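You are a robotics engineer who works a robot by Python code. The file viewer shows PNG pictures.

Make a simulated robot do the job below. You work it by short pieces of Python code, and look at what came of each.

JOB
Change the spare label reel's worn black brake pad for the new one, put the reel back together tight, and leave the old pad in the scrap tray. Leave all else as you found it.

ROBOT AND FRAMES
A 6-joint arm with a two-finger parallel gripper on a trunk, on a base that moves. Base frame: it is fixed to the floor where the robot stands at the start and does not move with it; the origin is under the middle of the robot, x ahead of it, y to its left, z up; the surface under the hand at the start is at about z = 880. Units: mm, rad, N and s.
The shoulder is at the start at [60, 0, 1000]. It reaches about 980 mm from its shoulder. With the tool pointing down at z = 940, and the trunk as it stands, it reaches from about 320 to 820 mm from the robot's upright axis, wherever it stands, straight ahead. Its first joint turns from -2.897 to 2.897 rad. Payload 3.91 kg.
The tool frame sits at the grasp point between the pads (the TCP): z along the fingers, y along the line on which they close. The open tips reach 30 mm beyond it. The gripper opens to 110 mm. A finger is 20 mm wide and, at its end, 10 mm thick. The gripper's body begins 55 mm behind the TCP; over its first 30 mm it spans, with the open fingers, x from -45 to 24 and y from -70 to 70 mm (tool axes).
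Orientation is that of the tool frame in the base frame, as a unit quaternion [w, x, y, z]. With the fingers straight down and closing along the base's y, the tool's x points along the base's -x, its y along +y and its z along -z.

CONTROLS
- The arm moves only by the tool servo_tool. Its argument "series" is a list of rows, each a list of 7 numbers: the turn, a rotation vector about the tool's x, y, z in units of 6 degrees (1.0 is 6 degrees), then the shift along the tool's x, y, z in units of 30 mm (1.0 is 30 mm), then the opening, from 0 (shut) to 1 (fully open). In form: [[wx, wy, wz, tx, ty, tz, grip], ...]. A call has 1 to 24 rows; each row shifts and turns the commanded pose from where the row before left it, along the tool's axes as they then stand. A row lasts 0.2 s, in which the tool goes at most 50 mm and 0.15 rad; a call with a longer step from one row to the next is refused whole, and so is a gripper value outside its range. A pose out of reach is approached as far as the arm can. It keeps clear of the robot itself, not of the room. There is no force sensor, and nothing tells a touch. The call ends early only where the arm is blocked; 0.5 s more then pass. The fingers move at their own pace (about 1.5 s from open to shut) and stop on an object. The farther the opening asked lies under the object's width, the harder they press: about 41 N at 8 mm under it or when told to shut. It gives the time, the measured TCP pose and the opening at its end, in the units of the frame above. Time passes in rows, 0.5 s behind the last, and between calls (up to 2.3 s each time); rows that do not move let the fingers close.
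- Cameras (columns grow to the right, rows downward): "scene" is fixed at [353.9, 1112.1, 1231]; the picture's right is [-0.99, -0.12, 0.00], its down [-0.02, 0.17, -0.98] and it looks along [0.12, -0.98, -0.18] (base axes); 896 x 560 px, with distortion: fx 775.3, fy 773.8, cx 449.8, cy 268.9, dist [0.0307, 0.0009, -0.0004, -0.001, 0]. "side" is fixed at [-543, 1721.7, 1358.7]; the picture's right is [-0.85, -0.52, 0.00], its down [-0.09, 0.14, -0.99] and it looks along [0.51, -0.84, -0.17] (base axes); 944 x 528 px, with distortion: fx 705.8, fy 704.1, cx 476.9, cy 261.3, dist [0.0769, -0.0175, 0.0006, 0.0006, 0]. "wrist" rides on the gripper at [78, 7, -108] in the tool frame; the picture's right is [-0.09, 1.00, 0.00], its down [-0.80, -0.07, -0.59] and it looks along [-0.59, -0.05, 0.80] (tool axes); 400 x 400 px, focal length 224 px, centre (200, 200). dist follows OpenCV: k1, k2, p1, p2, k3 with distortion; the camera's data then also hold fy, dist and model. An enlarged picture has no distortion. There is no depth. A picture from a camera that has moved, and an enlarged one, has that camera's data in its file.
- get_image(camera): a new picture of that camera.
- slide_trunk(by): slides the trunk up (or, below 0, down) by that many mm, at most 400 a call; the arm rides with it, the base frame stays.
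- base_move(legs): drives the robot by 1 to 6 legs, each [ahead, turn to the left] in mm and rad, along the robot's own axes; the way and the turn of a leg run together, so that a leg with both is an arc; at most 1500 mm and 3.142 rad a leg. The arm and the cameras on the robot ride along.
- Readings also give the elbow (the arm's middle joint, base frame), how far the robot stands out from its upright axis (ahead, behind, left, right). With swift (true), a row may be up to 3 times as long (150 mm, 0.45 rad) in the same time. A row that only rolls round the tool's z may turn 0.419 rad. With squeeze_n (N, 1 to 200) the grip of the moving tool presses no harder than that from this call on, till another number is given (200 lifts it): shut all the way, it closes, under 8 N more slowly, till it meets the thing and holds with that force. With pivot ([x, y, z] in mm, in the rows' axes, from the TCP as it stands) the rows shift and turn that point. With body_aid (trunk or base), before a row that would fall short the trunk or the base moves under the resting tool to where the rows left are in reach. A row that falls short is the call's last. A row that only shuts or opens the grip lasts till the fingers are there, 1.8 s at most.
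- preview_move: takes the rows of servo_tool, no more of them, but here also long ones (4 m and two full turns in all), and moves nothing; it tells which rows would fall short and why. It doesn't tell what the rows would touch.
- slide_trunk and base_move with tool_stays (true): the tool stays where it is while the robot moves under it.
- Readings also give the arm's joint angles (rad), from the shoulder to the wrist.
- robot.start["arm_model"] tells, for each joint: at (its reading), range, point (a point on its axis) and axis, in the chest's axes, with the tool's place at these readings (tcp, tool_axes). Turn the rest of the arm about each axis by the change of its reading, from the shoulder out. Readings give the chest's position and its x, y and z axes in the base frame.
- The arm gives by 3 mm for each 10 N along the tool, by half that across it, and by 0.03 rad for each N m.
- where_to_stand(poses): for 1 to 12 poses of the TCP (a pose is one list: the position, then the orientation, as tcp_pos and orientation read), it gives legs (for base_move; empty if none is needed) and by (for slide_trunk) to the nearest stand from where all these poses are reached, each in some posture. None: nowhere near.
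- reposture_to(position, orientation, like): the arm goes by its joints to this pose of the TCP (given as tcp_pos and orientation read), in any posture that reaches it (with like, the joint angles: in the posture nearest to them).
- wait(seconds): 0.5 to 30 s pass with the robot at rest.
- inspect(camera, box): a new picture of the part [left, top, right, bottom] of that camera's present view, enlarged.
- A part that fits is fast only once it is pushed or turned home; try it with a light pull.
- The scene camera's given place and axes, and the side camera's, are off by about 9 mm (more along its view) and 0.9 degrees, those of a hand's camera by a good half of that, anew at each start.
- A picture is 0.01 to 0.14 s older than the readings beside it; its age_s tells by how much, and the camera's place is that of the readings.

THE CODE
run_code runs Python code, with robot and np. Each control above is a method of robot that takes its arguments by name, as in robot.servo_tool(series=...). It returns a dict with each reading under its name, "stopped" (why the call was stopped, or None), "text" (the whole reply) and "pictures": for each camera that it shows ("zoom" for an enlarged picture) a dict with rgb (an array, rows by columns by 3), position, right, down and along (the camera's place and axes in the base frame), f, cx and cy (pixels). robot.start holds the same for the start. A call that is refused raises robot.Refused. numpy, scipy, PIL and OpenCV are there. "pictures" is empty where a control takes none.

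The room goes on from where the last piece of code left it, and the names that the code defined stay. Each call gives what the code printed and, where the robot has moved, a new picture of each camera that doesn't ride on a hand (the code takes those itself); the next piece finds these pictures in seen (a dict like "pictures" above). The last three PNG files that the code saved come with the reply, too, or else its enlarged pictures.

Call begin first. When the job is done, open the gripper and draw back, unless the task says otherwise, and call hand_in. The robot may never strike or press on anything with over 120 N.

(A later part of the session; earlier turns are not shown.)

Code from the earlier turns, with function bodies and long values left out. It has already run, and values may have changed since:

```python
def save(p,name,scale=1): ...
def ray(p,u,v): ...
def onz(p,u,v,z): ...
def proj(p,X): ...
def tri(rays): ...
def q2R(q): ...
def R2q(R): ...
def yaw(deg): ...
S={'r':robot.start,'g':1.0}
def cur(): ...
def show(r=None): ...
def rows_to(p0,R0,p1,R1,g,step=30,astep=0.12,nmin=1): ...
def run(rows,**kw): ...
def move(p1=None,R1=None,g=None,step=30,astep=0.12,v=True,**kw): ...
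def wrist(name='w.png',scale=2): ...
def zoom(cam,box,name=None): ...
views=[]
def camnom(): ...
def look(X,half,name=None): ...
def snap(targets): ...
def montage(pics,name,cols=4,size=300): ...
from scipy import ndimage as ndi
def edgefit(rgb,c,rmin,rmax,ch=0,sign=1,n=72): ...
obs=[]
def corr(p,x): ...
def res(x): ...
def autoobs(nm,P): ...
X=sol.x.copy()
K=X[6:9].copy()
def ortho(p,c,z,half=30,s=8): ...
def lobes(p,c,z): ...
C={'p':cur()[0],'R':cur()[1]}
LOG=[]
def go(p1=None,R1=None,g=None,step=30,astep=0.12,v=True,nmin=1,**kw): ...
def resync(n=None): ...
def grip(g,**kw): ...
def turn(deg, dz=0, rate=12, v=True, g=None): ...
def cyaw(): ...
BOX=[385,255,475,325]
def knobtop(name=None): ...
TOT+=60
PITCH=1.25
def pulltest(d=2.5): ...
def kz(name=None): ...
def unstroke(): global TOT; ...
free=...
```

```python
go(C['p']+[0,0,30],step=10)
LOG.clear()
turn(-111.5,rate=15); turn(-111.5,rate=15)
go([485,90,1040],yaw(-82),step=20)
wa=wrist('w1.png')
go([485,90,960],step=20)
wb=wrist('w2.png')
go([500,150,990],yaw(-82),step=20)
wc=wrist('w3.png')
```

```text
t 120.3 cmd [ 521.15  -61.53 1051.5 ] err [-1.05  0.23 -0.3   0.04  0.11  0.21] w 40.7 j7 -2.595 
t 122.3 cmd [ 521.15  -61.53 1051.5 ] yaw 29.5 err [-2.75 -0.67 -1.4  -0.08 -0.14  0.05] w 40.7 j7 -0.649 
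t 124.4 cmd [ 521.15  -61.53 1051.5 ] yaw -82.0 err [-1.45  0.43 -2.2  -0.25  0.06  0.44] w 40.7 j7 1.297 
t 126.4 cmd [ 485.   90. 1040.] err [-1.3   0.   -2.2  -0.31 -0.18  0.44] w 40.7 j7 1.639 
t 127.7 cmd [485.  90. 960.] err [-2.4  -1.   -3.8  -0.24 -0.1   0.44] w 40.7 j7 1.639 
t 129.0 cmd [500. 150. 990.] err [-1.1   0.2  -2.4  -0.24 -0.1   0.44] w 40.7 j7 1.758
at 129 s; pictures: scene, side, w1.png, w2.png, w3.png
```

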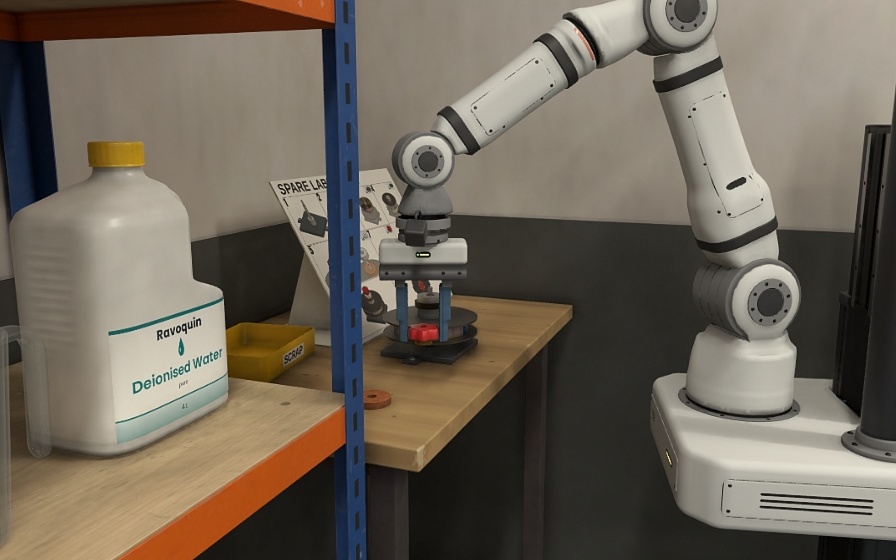

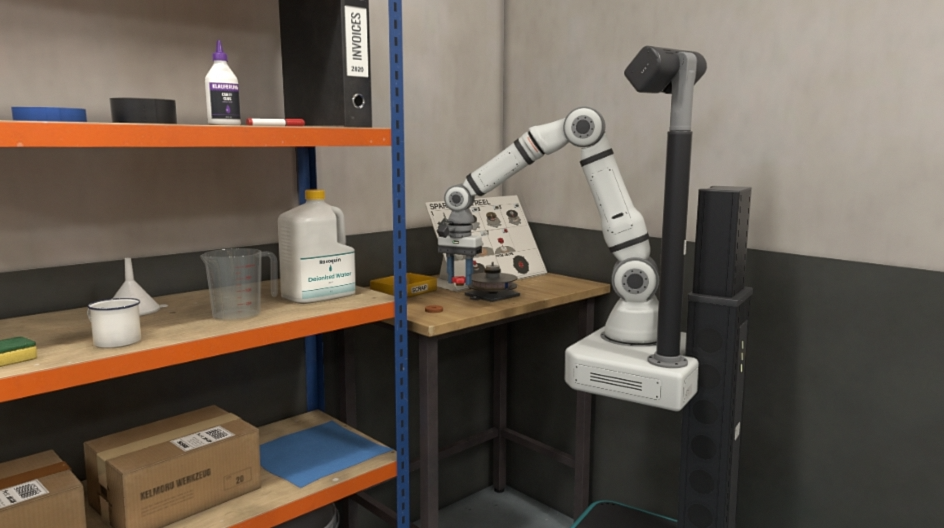

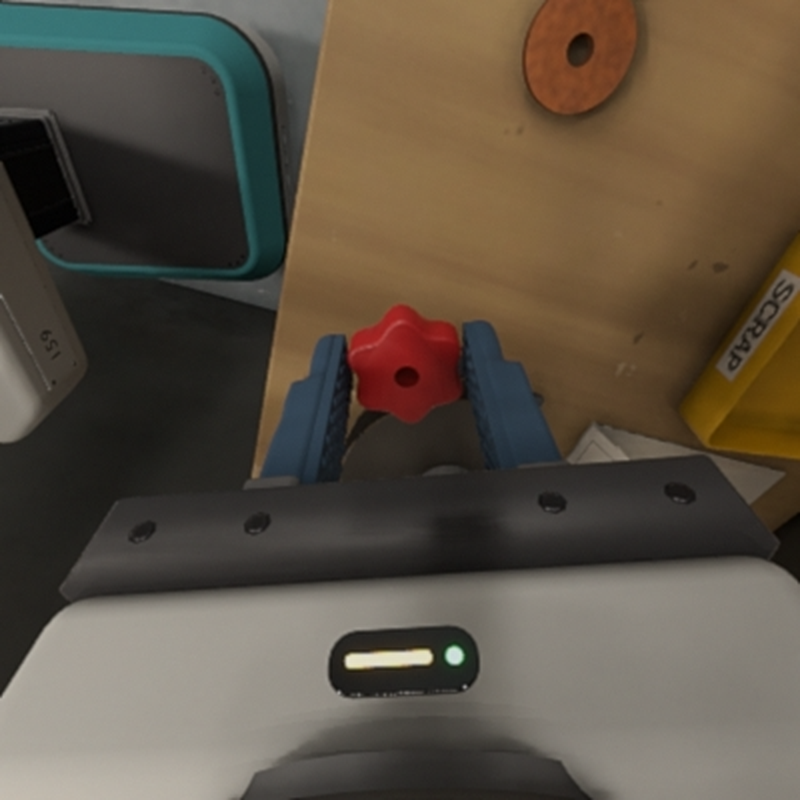

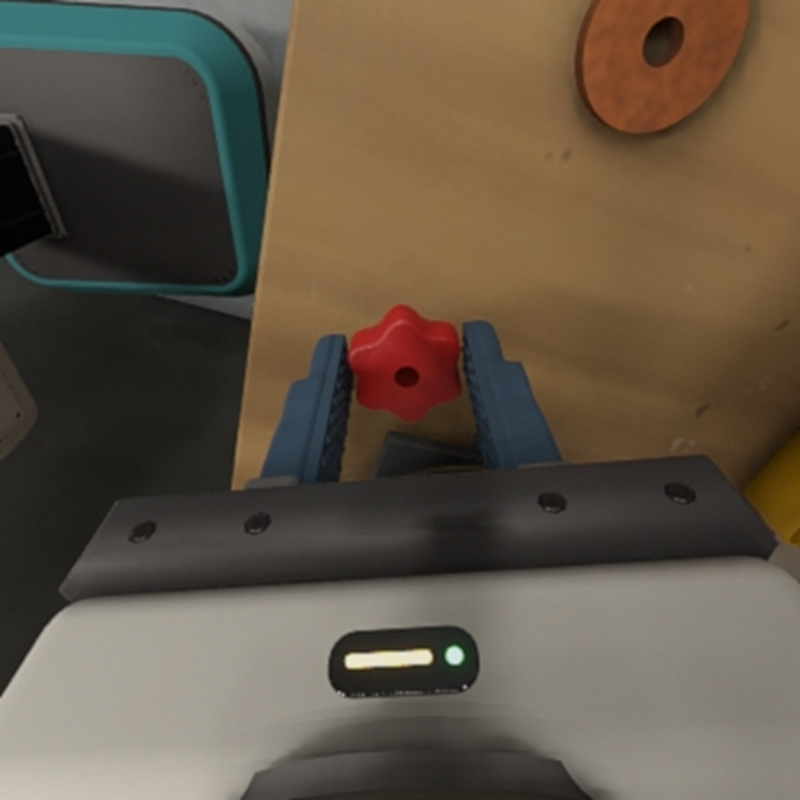

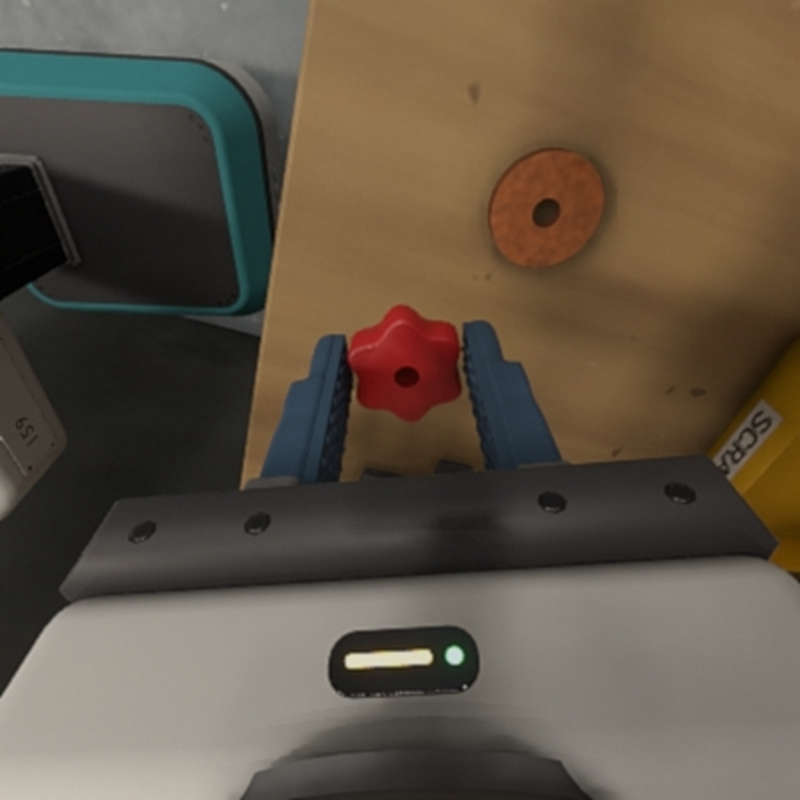

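```python
def dark(p,u,v,s=1.0,w=4):
    a=p['rgb'].astype(float).sum(2); a=ndi.gaussian_filter(a,s)-ndi.gaussian_filter(a,s*5)
    u=int(u);v=int(v); sub=a[v-w:v+w+1,u-w:u+w+1]; iy,ix=np.unravel_index(sub.argmin(),sub.shape)
    y,x=v-w+iy,u-w+ix
    dx=(a[y,x-1]-a[y,x+1])/(2*(a[y,x-1]-2*a[y,x]+a[y,x+1])); dy=(a[y-1,x]-a[y+1,x])/(2*(a[y-1,x]-2*a[y,x]+a[y+1,x]))
    return x+dx+.5,y+dy+.5
s=400/260
kn=[(wa,dark(wa,260,65,w=2)),(wb,dark(wb,283.5,77.5,w=2)),(wc,dark(wc,244.5,138,w=2)),(views[1]['pic'],dark(views[1]['pic'],45*s,95*s,3,8)),(views[3]['pic'],dark(views[3]['pic'],67*s,81*s,3,8)),(views[17]['pic'],dark(views[17]['pic'],27*s,101*s,3,8))]
print(tri([ray(corr(p,X),*c) for p,c in kn]))
nn=[]
for p,gv,r0,r1 in[(wa,(290,25),3,12),(wb,(331.5,21),5,17),(wc,(273,106.5),3,11)]:
    c,ax,e=edgefit(p['rgb'],gv,r0,r1); print(c,ax,e); nn.append((p,c))
print(tri([ray(corr(p,X),*c) for p,c in nn]+[ray(corr(p,X),*c) for nm,p,c in obs if nm=='N']))
a=zoom('scene',[345,375,405,420],'z1.png'); print(a['f'])
kh=zoom('wrist',[168,148,238,218],'z2.png')
```

```text
(array([543.58, 147.79, 876.57]), [1.4838207560124668, 0.5025821527705839, 1.0148089237222186, 1.4762999383995243, 0.46927449333668897, 1.139509676094813])
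[290.22  25.03] (12.756134986877441, 17.290122985839844) 0.14681199709076845
[331.73  21.05] (18.095027923583984, 26.803579330444336) 0.1460009478498614
[273.2  106.58] (12.638642311096191, 15.71661376953125) 0.13135708941142732
(array([563.68, 181.94, 884.48]), [1.4246053780649088, 0.26215268620201043, 1.0883174144610541, 1.3018888574196976, 0.6752527629122301, 0.5180024158978582, 0.5055504918983271, 0.8314953305446945])
9698.6
at 129 s; pictures: z1.png, z2.png
```

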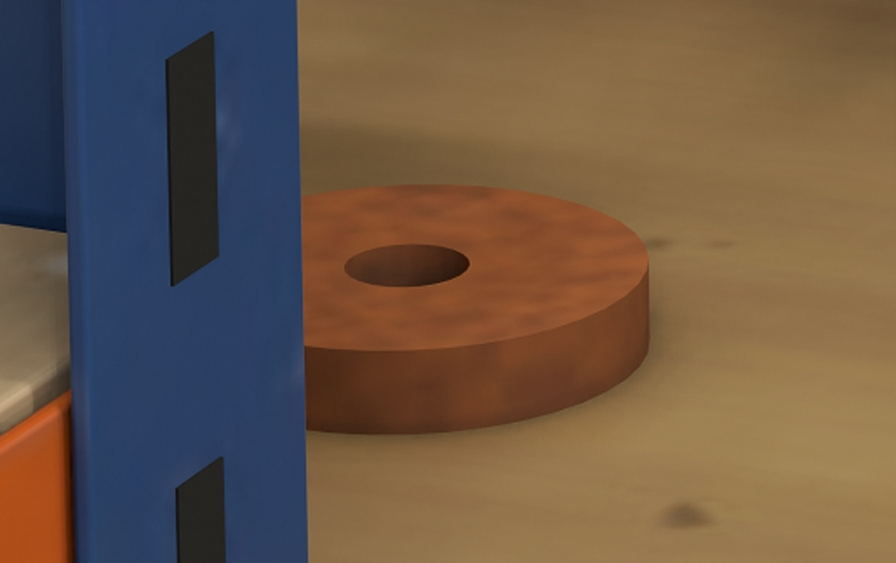

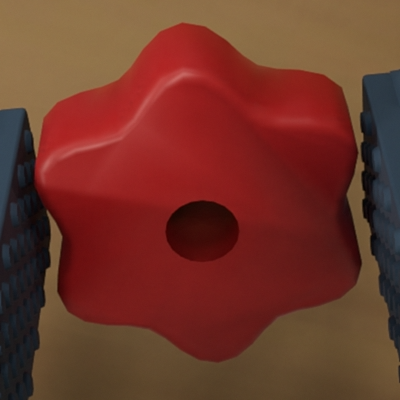

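```python
N=np.array([563.7,181.9,884.8]); TZ=876.0
resync(5)
KP=np.array([490,85.])
go([*KP,960],yaw(-82)); go([*KP,920],step=12); go([*KP,913],step=3)
zoom('scene',[395,335,465,390],'z1.png')
go([*KP,909],step=2)
zoom('scene',[395,335,465,390],'z2.png')
```

```text
resync [-1.6  -0.27 -2.8  -0.26 -0.13  0.44] 3
t 129.9 cmd [490.  85. 960.] err [1.1  1.1  1.7  0.32 0.02 0.03] w 40.7 j7 1.621 
t 131.2 cmd [490.  85. 920.] err [-1.    1.5  -0.4   0.16  0.01  0.03] w 40.7 j7 1.623 
t 132.3 cmd [490.  85. 913.] err [0.3  2.4  0.6  0.16 0.01 0.03] w 40.7 j7 1.623 
t 132.7 cmd [490.  85. 909.] err [ 0.4   2.5   4.4   0.17 -0.15  0.03] w 40.7 j7 1.625
at 133 s; pictures: scene, side, z1.png, z2.png
```

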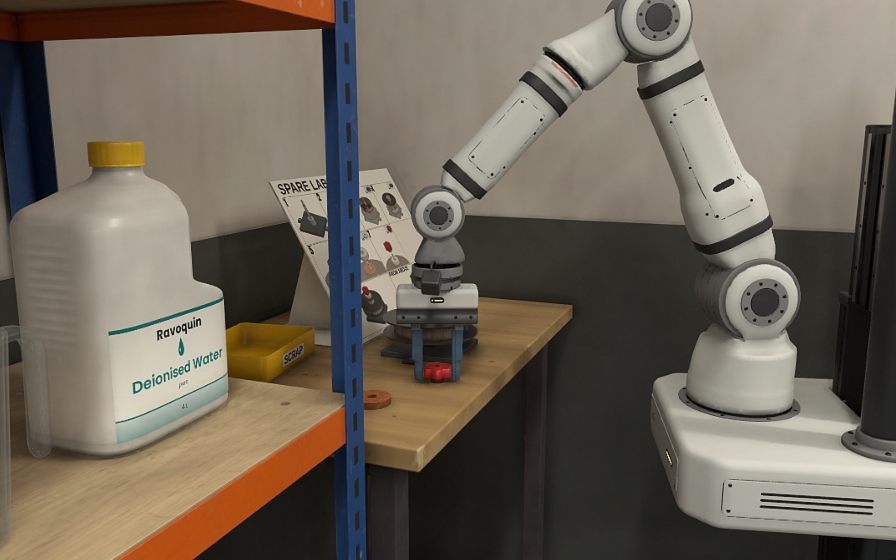

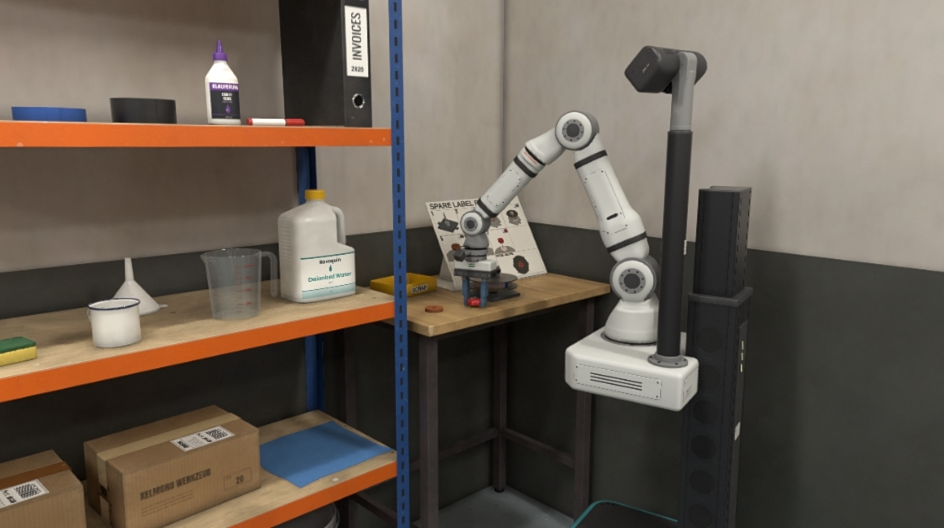

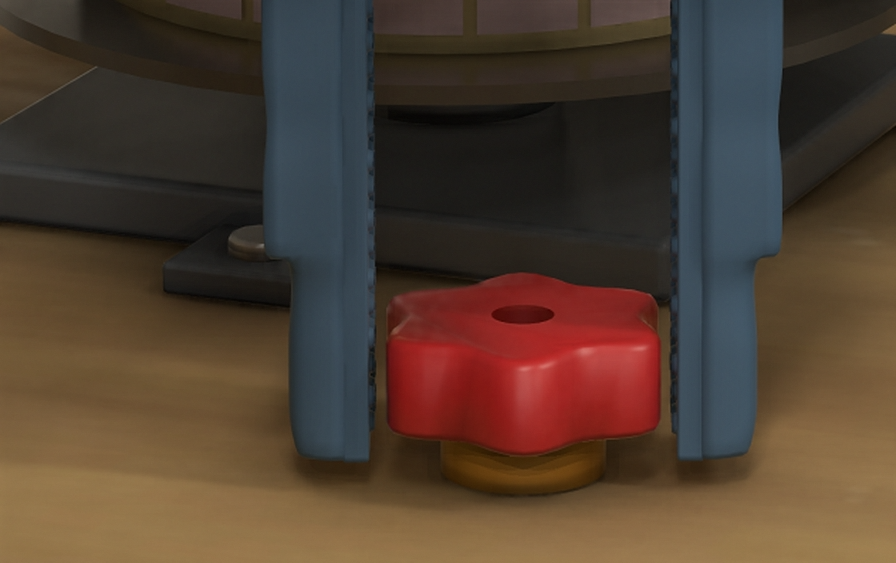

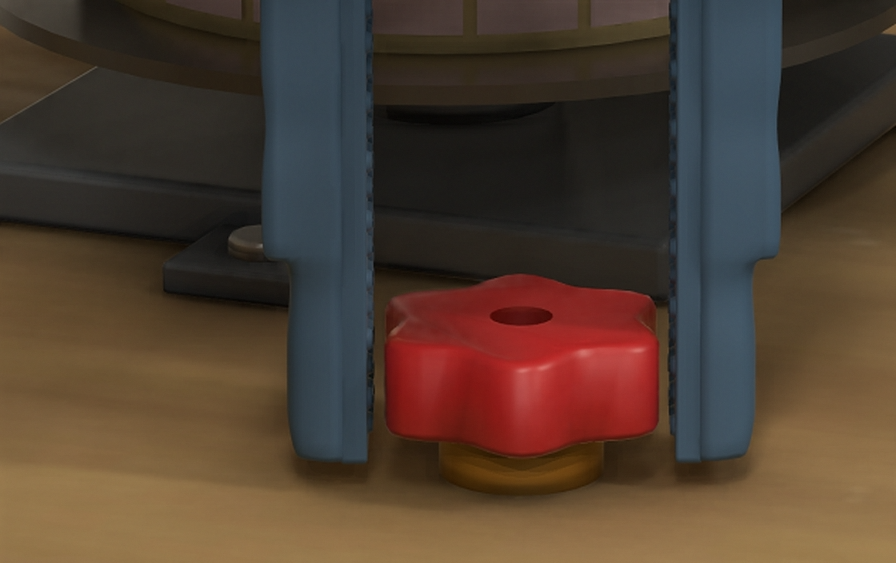

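```python
TZ=879.5
go([*KP,911.5])
grip(0.55)
LOG.clear()
go([*KP,930],step=8)
zoom('scene',[395,335,465,390],'z1.png')
go([*KP,1045]); 
go([K[0],K[1],1045]); go([K[0],K[1],1030]); resync()
go([K[0],K[1],1025],yaw(-82))
zoom('scene',BOX,'z2.png'); w=look(np.array([K[0],K[1],975]),40,'z3.png')
```

```text
t 133.1 cmd [490.   85.  911.5] err [0.4  2.5  2.   0.16 0.01 0.03] w 40.7 j7 1.627 
grip w 60.7 err [-0.7  1.4  0.3] [0.16 0.01 0.03]
t 135.5 cmd [490.  85. 930.] err [ 0.1  -0.1   1.2   0.16  0.01  0.03] w 60.7 j7 1.625 
t 136.7 cmd [ 490.   85. 1045.] err [1.1  0.   1.3  0.16 0.01 0.03] w 60.7 j7 1.623 
t 138.2 cmd [ 520.95  -61.53 1045.  ] err [-2.05  1.33  0.5   0.32  0.02  0.03] w 60.7 j7 1.295 
t 139.3 cmd [ 520.95  -61.53 1030.  ] err [-0.95  1.63 -0.7   0.16  0.01  0.03] w 60.7 j7 1.297 
resync [-0.45  0.72  0.57  0.2   0.01  0.03] 4
t 140.5 cmd [ 520.95  -61.53 1025.  ] err [ 1.25 -0.07  0.4   0.16  0.01  0.03] w 60.7 j7 1.295
at 141 s; pictures: scene, side, z1.png, z2.png, z3.png
```

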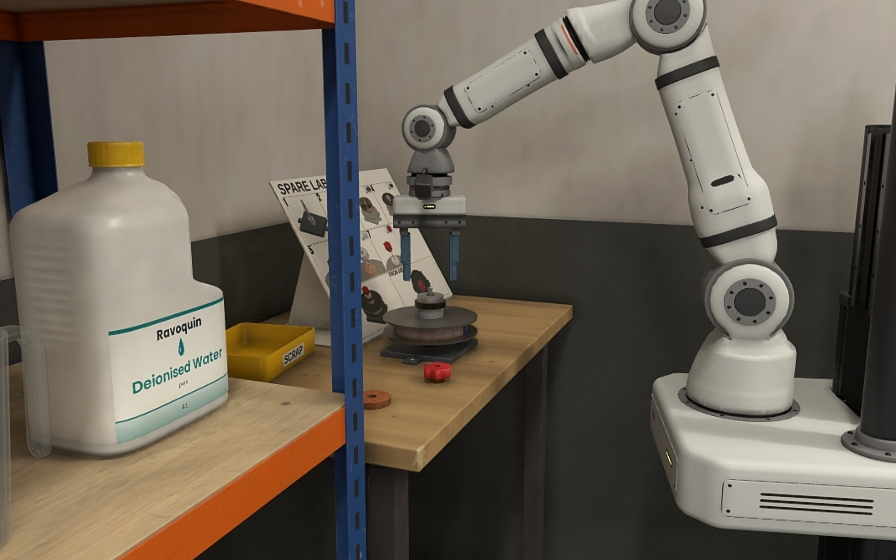

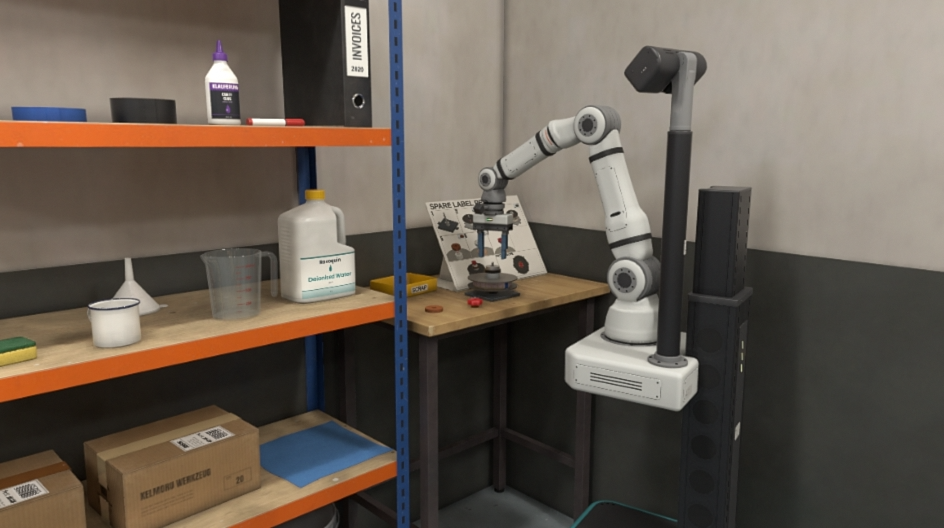

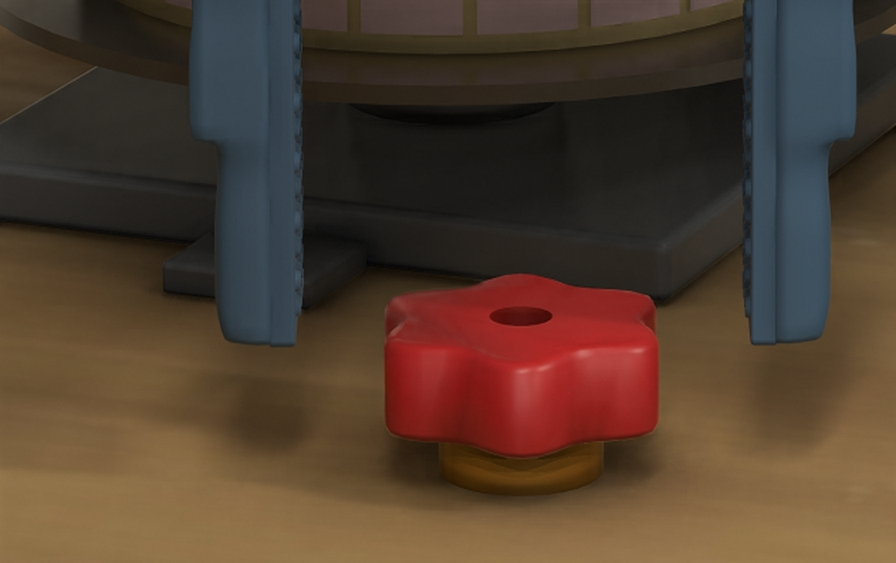

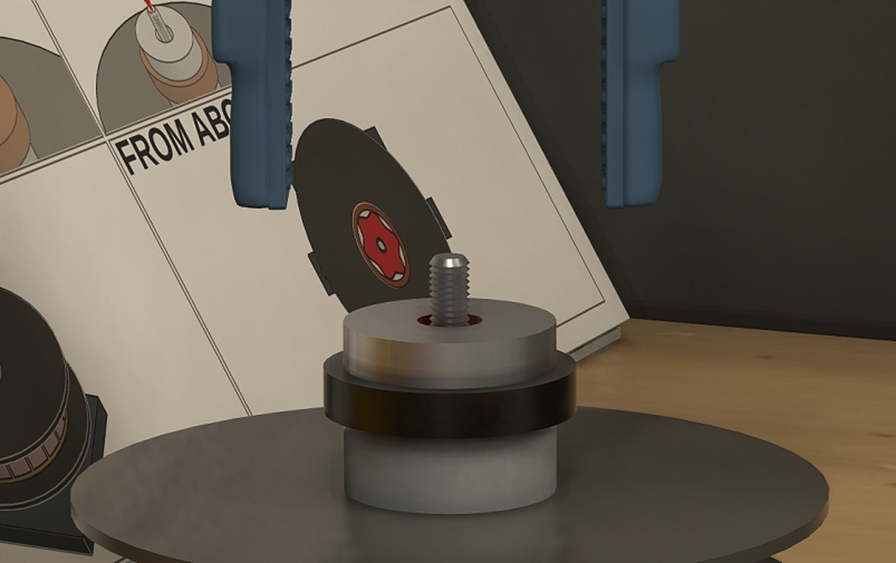

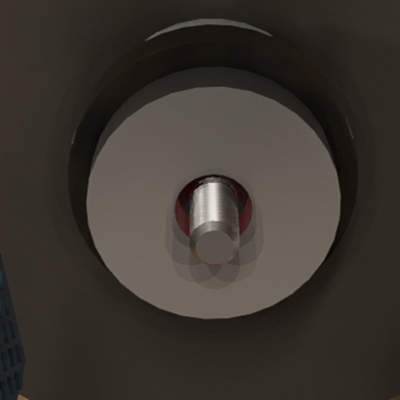

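```python
go([K[0],K[1],1005],step=10); go([K[0],K[1],994],step=5)
zoom('scene',BOX,'z1.png'); wr_ref=zoom('wrist',[160,125,240,205],'z2.png')
```

```text
t 141.3 cmd [ 520.95  -61.53 1005.  ] err [ 1.85  0.23 -0.7   0.16  0.01  0.03] w 60.7 j7 1.297 
t 142.4 cmd [520.95 -61.53 994.  ] err [-0.45  0.23 -0.9   0.16  0.01  0.03] w 60.7 j7 1.297
at 142 s; pictures: scene, side, z1.png, z2.png
```

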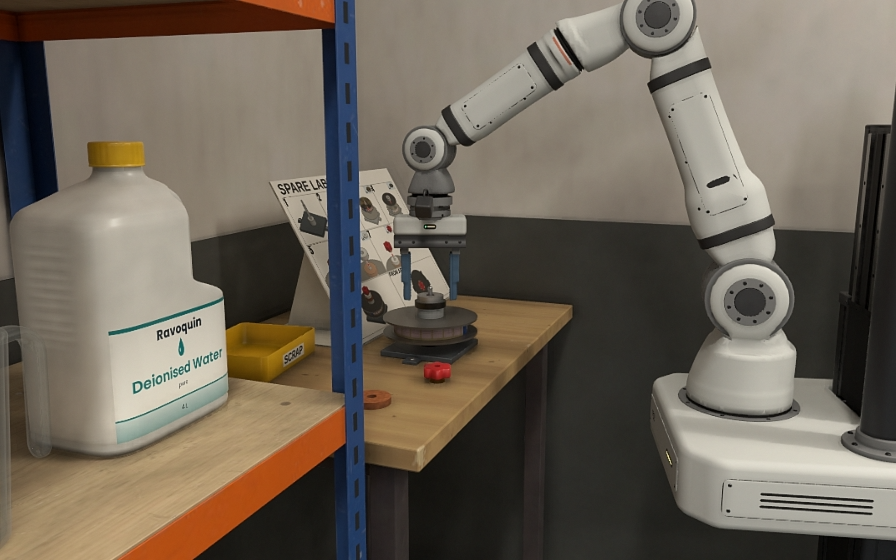

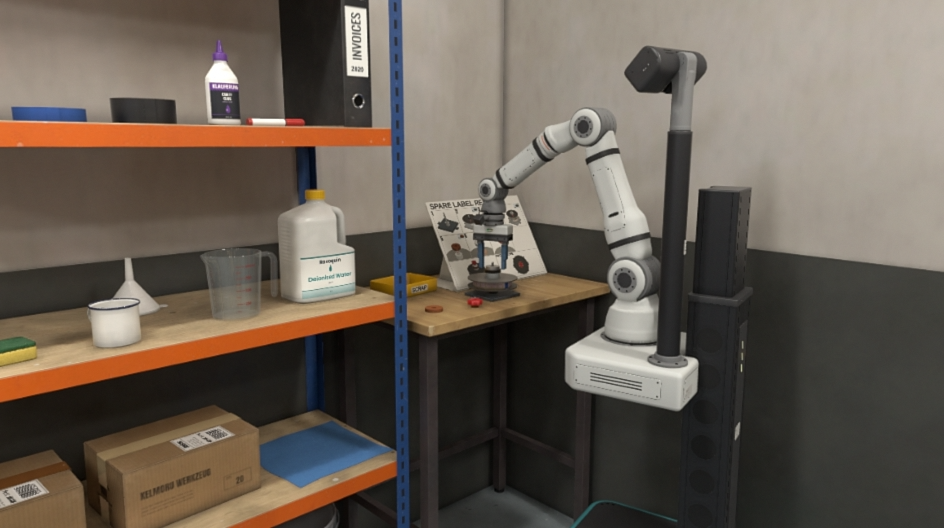

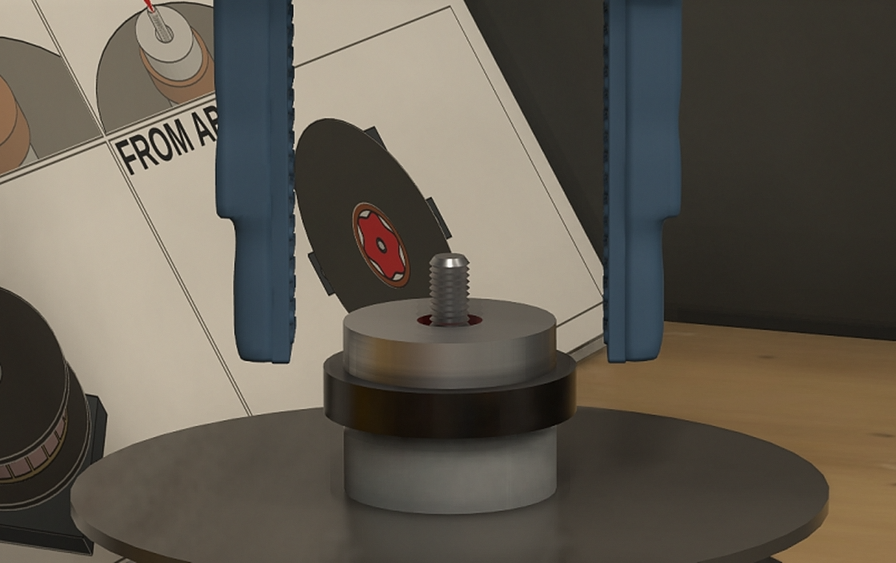

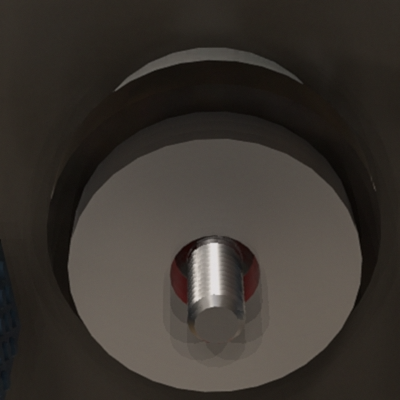

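```python
go([K[0],K[1],993])
grip(0)
zoom('scene',BOX,'z1.png'); wash_ref=zoom('wrist',[160,135,240,215],'z2.png'); WASH_G=C['p'].copy()
go(C['p']+[0,0,6],step=2); go(C['p']+[0,0,26],step=4)
zoom('scene',BOX,'z3.png')
```

```text
t 142.7 cmd [520.95 -61.53 993.  ] err [-0.45  0.23 -0.1   0.16  0.01  0.03] w 60.7 j7 1.297 
grip w 40.3 err [1.55 0.33 1.4 ] [ 0.09 -0.08 -0.46]
t 145.3 cmd [520.95 -61.53 999.  ] err [ 1.25  0.33 -0.4   0.09 -0.08 -0.46] w 40.3 j7 1.304 
t 147.1 cmd [ 520.95  -61.53 1025.  ] err [ 0.35 -1.47  0.9   0.09 -0.08 -0.46] w 40.3 j7 1.3
at 147 s; pictures: scene, side, z1.png, z2.png, z3.png
```

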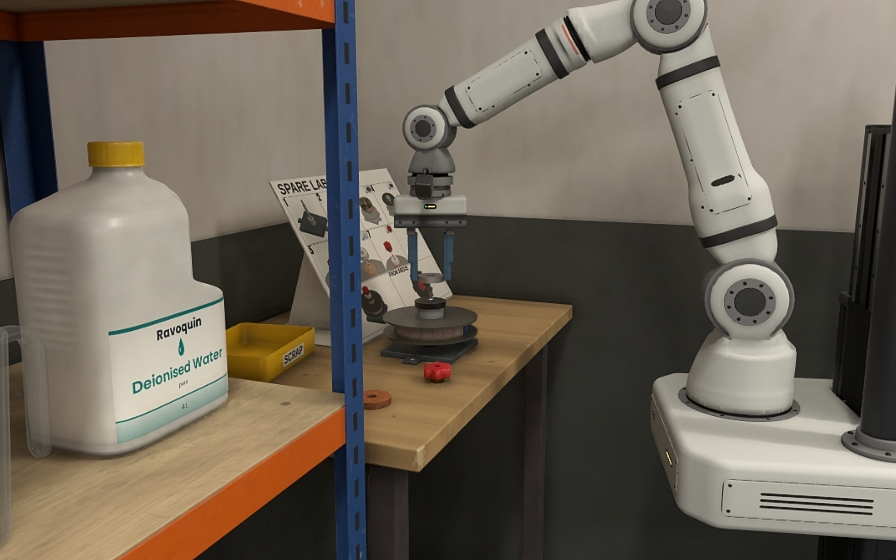

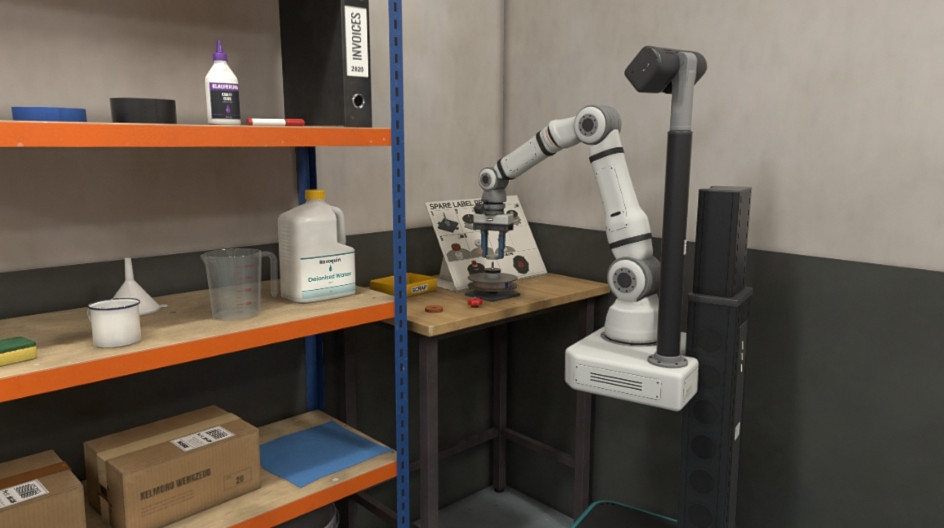

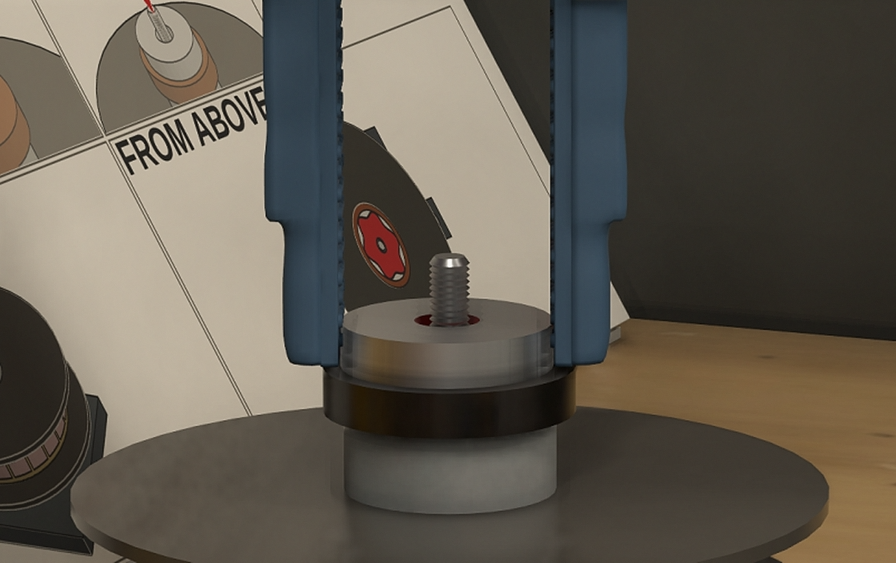

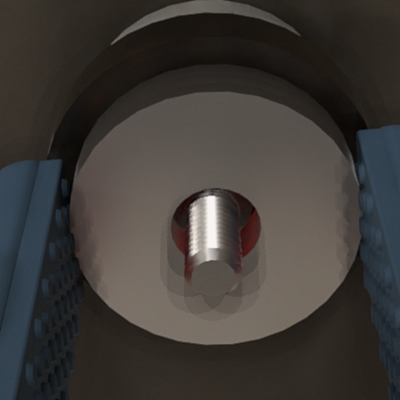

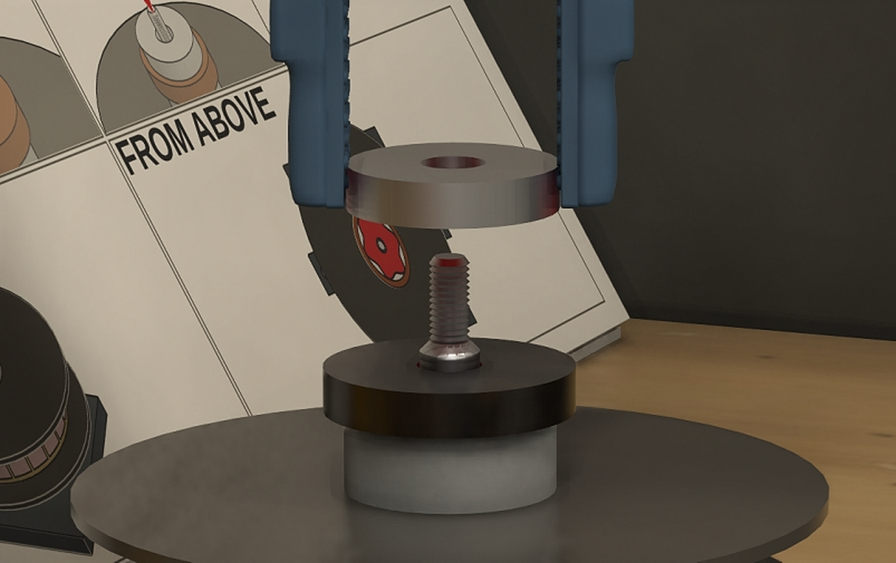

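```python
WP=np.array([572,85.])
go([K[0],K[1],1040]); go([*WP,1040]); go([*WP,925],step=25); go([*WP,915],step=4)
BW=[345,335,415,390]
zoom('scene',BW,'z1.png')
go([*WP,912],step=2); zoom('scene',BW,'z2.png')
go([*WP,909.5],step=2); zoom('scene',BW,'z3.png')
```

```text
t 147.7 cmd [ 520.95  -61.53 1040.  ] err [-0.35  0.33 -0.4   0.09 -0.08 -0.46] w 40.3 j7 1.304 
t 149.4 cmd [ 572.   85. 1040.] err [ 0.3  -0.8   1.    0.09 -0.08 -0.46] w 40.3 j7 1.6 
t 151.0 cmd [572.  85. 925.] err [ 0.    0.   -0.6   0.09 -0.08 -0.46] w 40.3 j7 1.599 
t 151.8 cmd [572.  85. 915.] err [ 2.7  -0.8  -1.8   0.09 -0.08 -0.46] w 40.3 j7 1.6 
t 152.5 cmd [572.  85. 912.] err [ 1.2  -1.2   0.9   0.09 -0.08 -0.46] w 40.3 j7 1.597 
t 152.9 cmd [572.   85.  909.5] err [ 1.5  -0.6   1.6   0.09 -0.08 -0.46] w 40.3 j7 1.597
at 153 s; pictures: scene, side, z1.png, z2.png, z3.png
```

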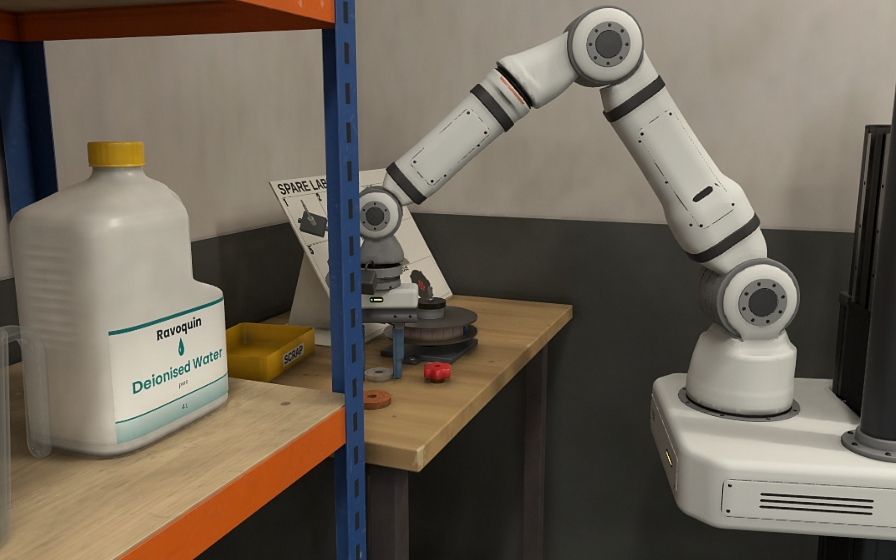

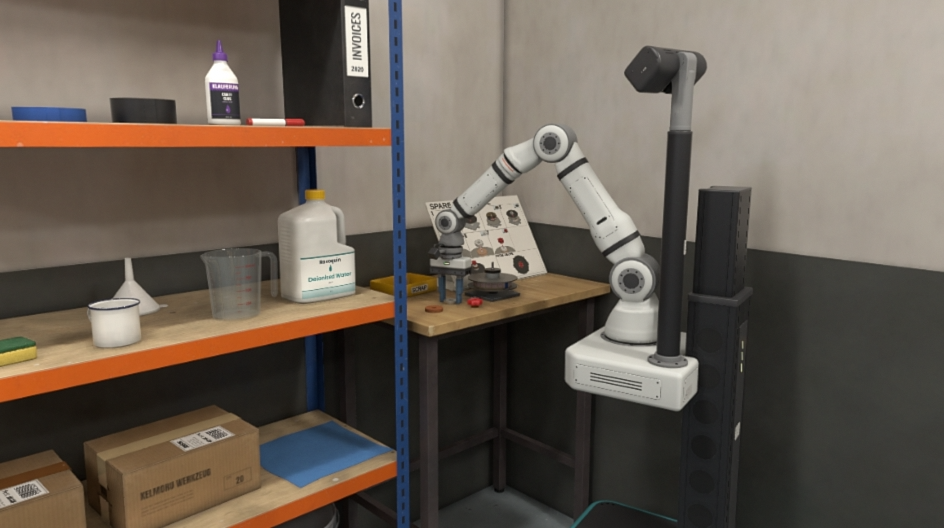

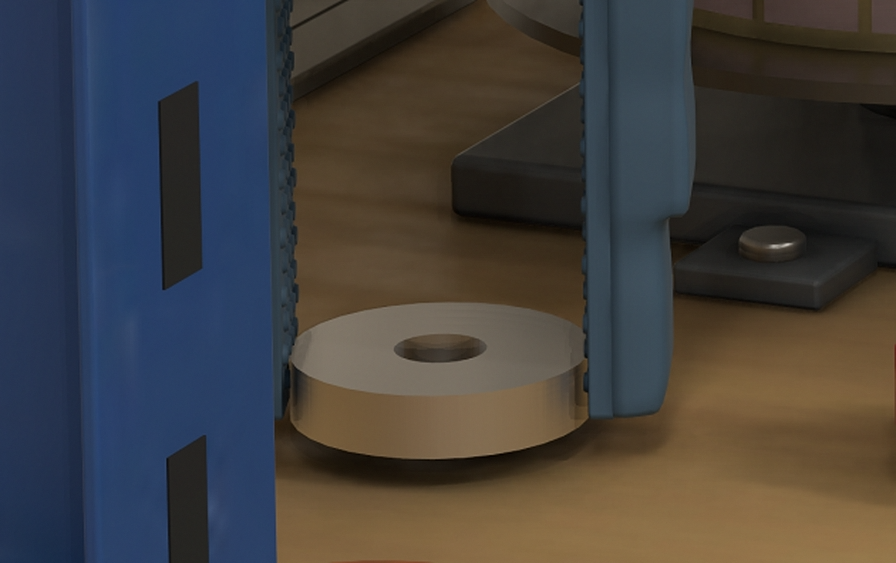

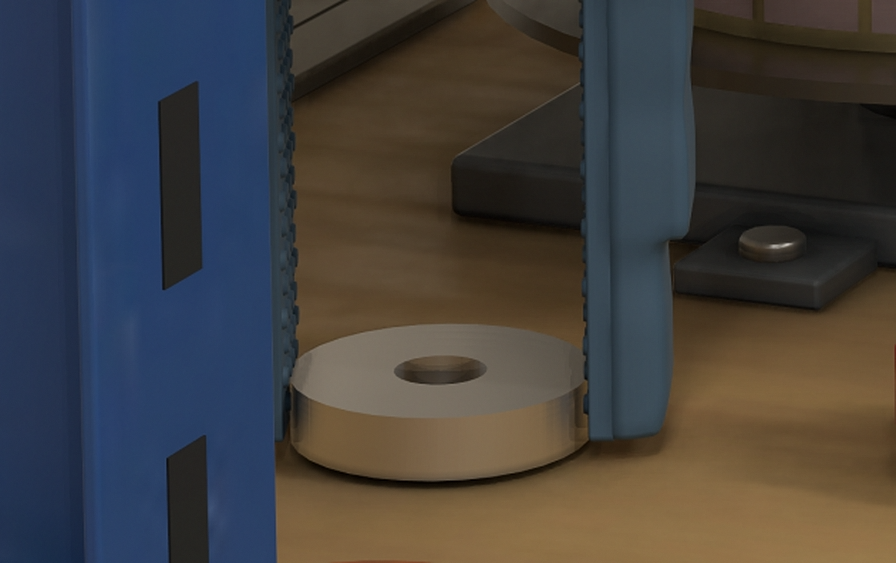

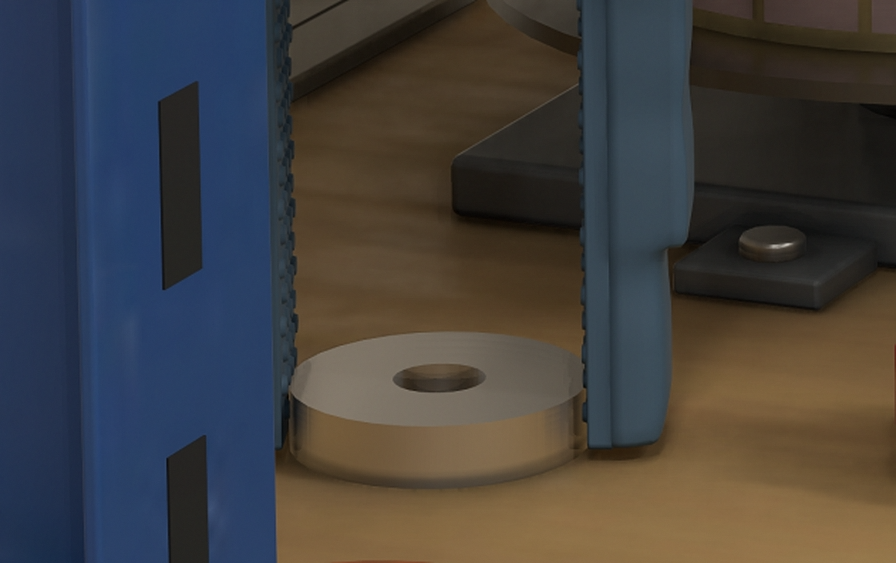

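```python
go([*WP,910.7]); grip(0.6); LOG.clear()
go([*WP,930],step=8); go([*WP,1035]); wt=wrist('w.png')
go([K[0],K[1],1035]); go([K[0],K[1],1005],step=15); resync()
go([K[0],K[1],990],yaw(-82),step=8); go([K[0],K[1],981],step=5)
zoom('scene',BOX,'z1.png')
```

```text
t 153.4 cmd [572.   85.  910.7] err [ 1.5  -0.6   0.4   0.09 -0.08 -0.46] w 40.3 j7 1.597 
grip w 65.7 err [ 1.2 -1.2 -0.8] [ 0.09 -0.08 -0.46]
t 155.7 cmd [572.  85. 930.] err [ 1.1  -1.7  -0.1   0.09 -0.08 -0.46] w 65.7 j7 1.597 
t 157.0 cmd [ 572.   85. 1035.] err [ 1.6  -1.3  -0.4   0.09 -0.08 -0.46] w 65.7 j7 1.599 
t 158.7 cmd [ 520.95  -61.53 1035.  ] err [ 0.55  0.43 -1.2   0.16  0.01 -0.46] w 65.7 j7 1.302 
t 159.7 cmd [ 520.95  -61.53 1005.  ] err [-1.95 -0.67  0.    0.09 -0.08 -0.46] w 65.7 j7 1.3 
resync [ 0.32 -0.81 -0.43  0.11 -0.05 -0.46] 4
t 160.4 cmd [520.95 -61.53 990.  ] err [-0.75  0.53  1.1   0.09 -0.08  0.03] w 65.7 j7 1.295 
t 161.3 cmd [520.95 -61.53 981.  ] err [-0.15  0.33 -0.8   0.09 -0.08  0.03] w 65.7 j7 1.293
at 161 s; pictures: scene, side, w.png, z1.png
```

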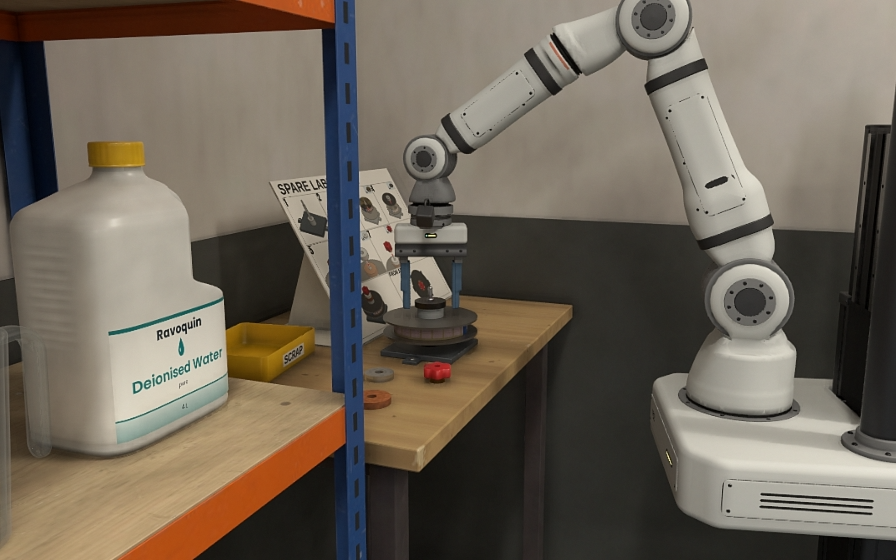

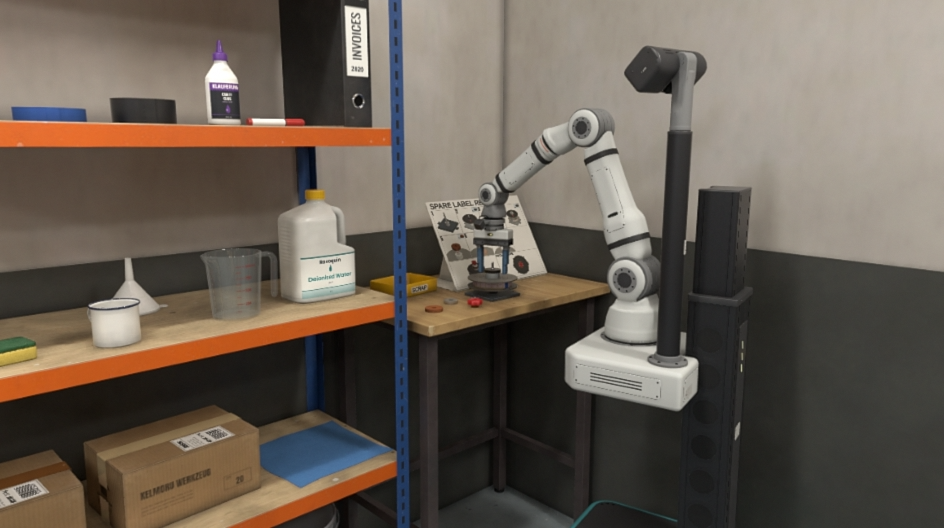

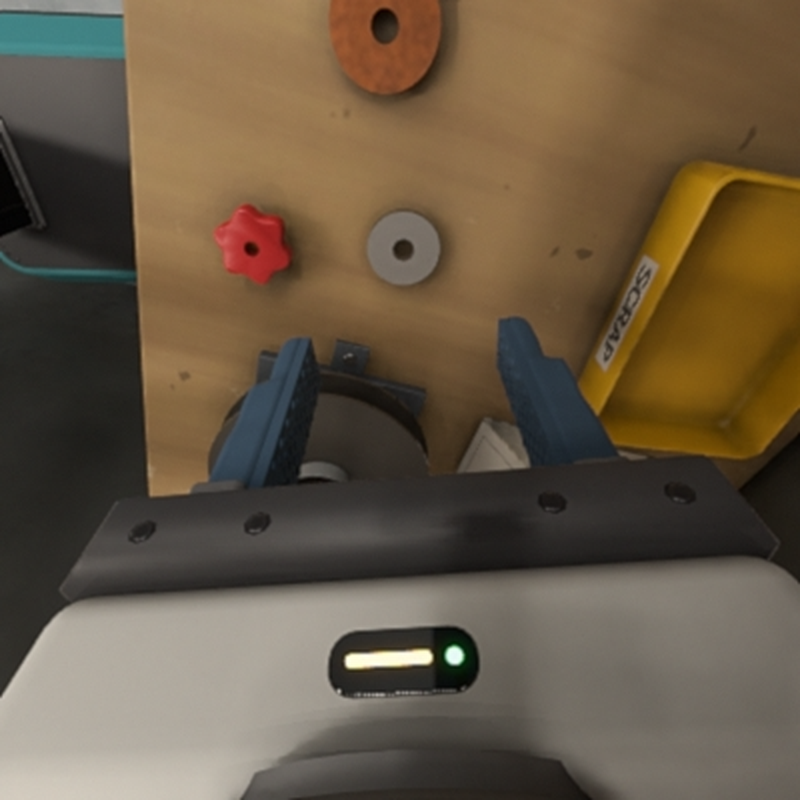

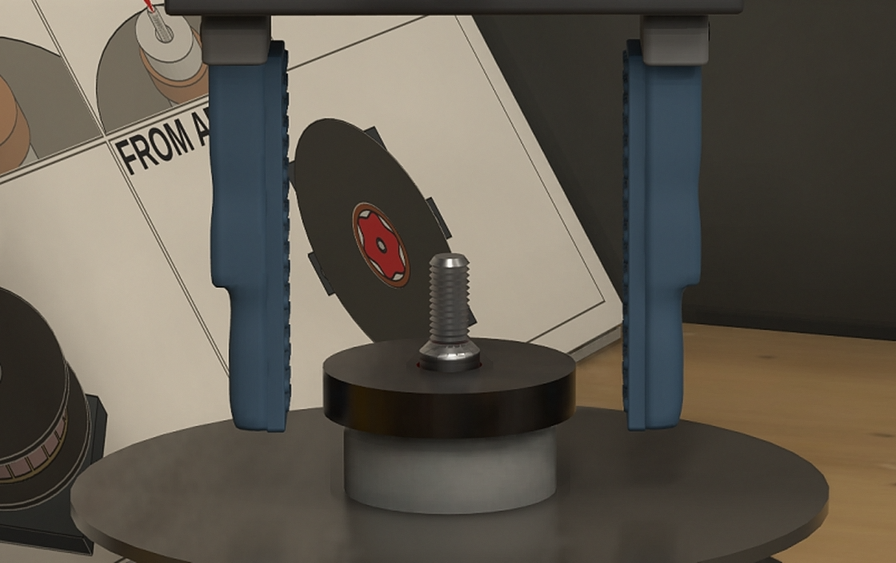

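```python
go([K[0]+1.3,K[1],983.3])
grip(0)
zoom('scene',BOX,'z1.png'); pad_ref=zoom('wrist',[160,135,240,215],'z2.png')
go(C['p']+[0,0,14],step=2); go(C['p']+[0,0,30],step=4)
zoom('scene',BOX,'z3.png')
q=corr(wt,X)
for uv in [(695,163),(580,400),(752,458),(620,452),(800,178)]: print(onz(q,uv[0]/2,uv[1]/2,915))
print(onz(q,403/2,249/2,888.5),onz(q,251/2,248/2,901.3),onz(q,385/2,26/2,888.5))
```

```text
t 161.8 cmd [522.25 -61.53 983.3 ] err [-1.25  0.23  0.6   0.09 -0.08  0.03] w 65.7 j7 1.295 
grip w 48.8 err [-0.75  0.73  0.1 ] [-0.24 -0.1   0.11]
t 165.1 cmd [522.25 -61.53 997.3 ] err [ 0.05  1.03  0.1  -0.24 -0.1   0.11] w 48.8 j7 1.302 
t 167.0 cmd [ 522.25  -61.53 1027.3 ] err [ 0.15 -0.07  0.7  -0.24 -0.1   0.11] w 48.8 j7 1.3 
[707.14 135.43 915.  ]
[688.63   0.17 915.  ]
[822.53 -47.64 915.  ]
[727.91 -43.81 915.  ]
[758.91 130.16 915.  ]
[573.85  85.28 888.5 ] [491.25  88.2  901.3 ] [563.61 183.07 888.5 ]
at 167 s; pictures: scene, side, z1.png, z2.png, z3.png
```

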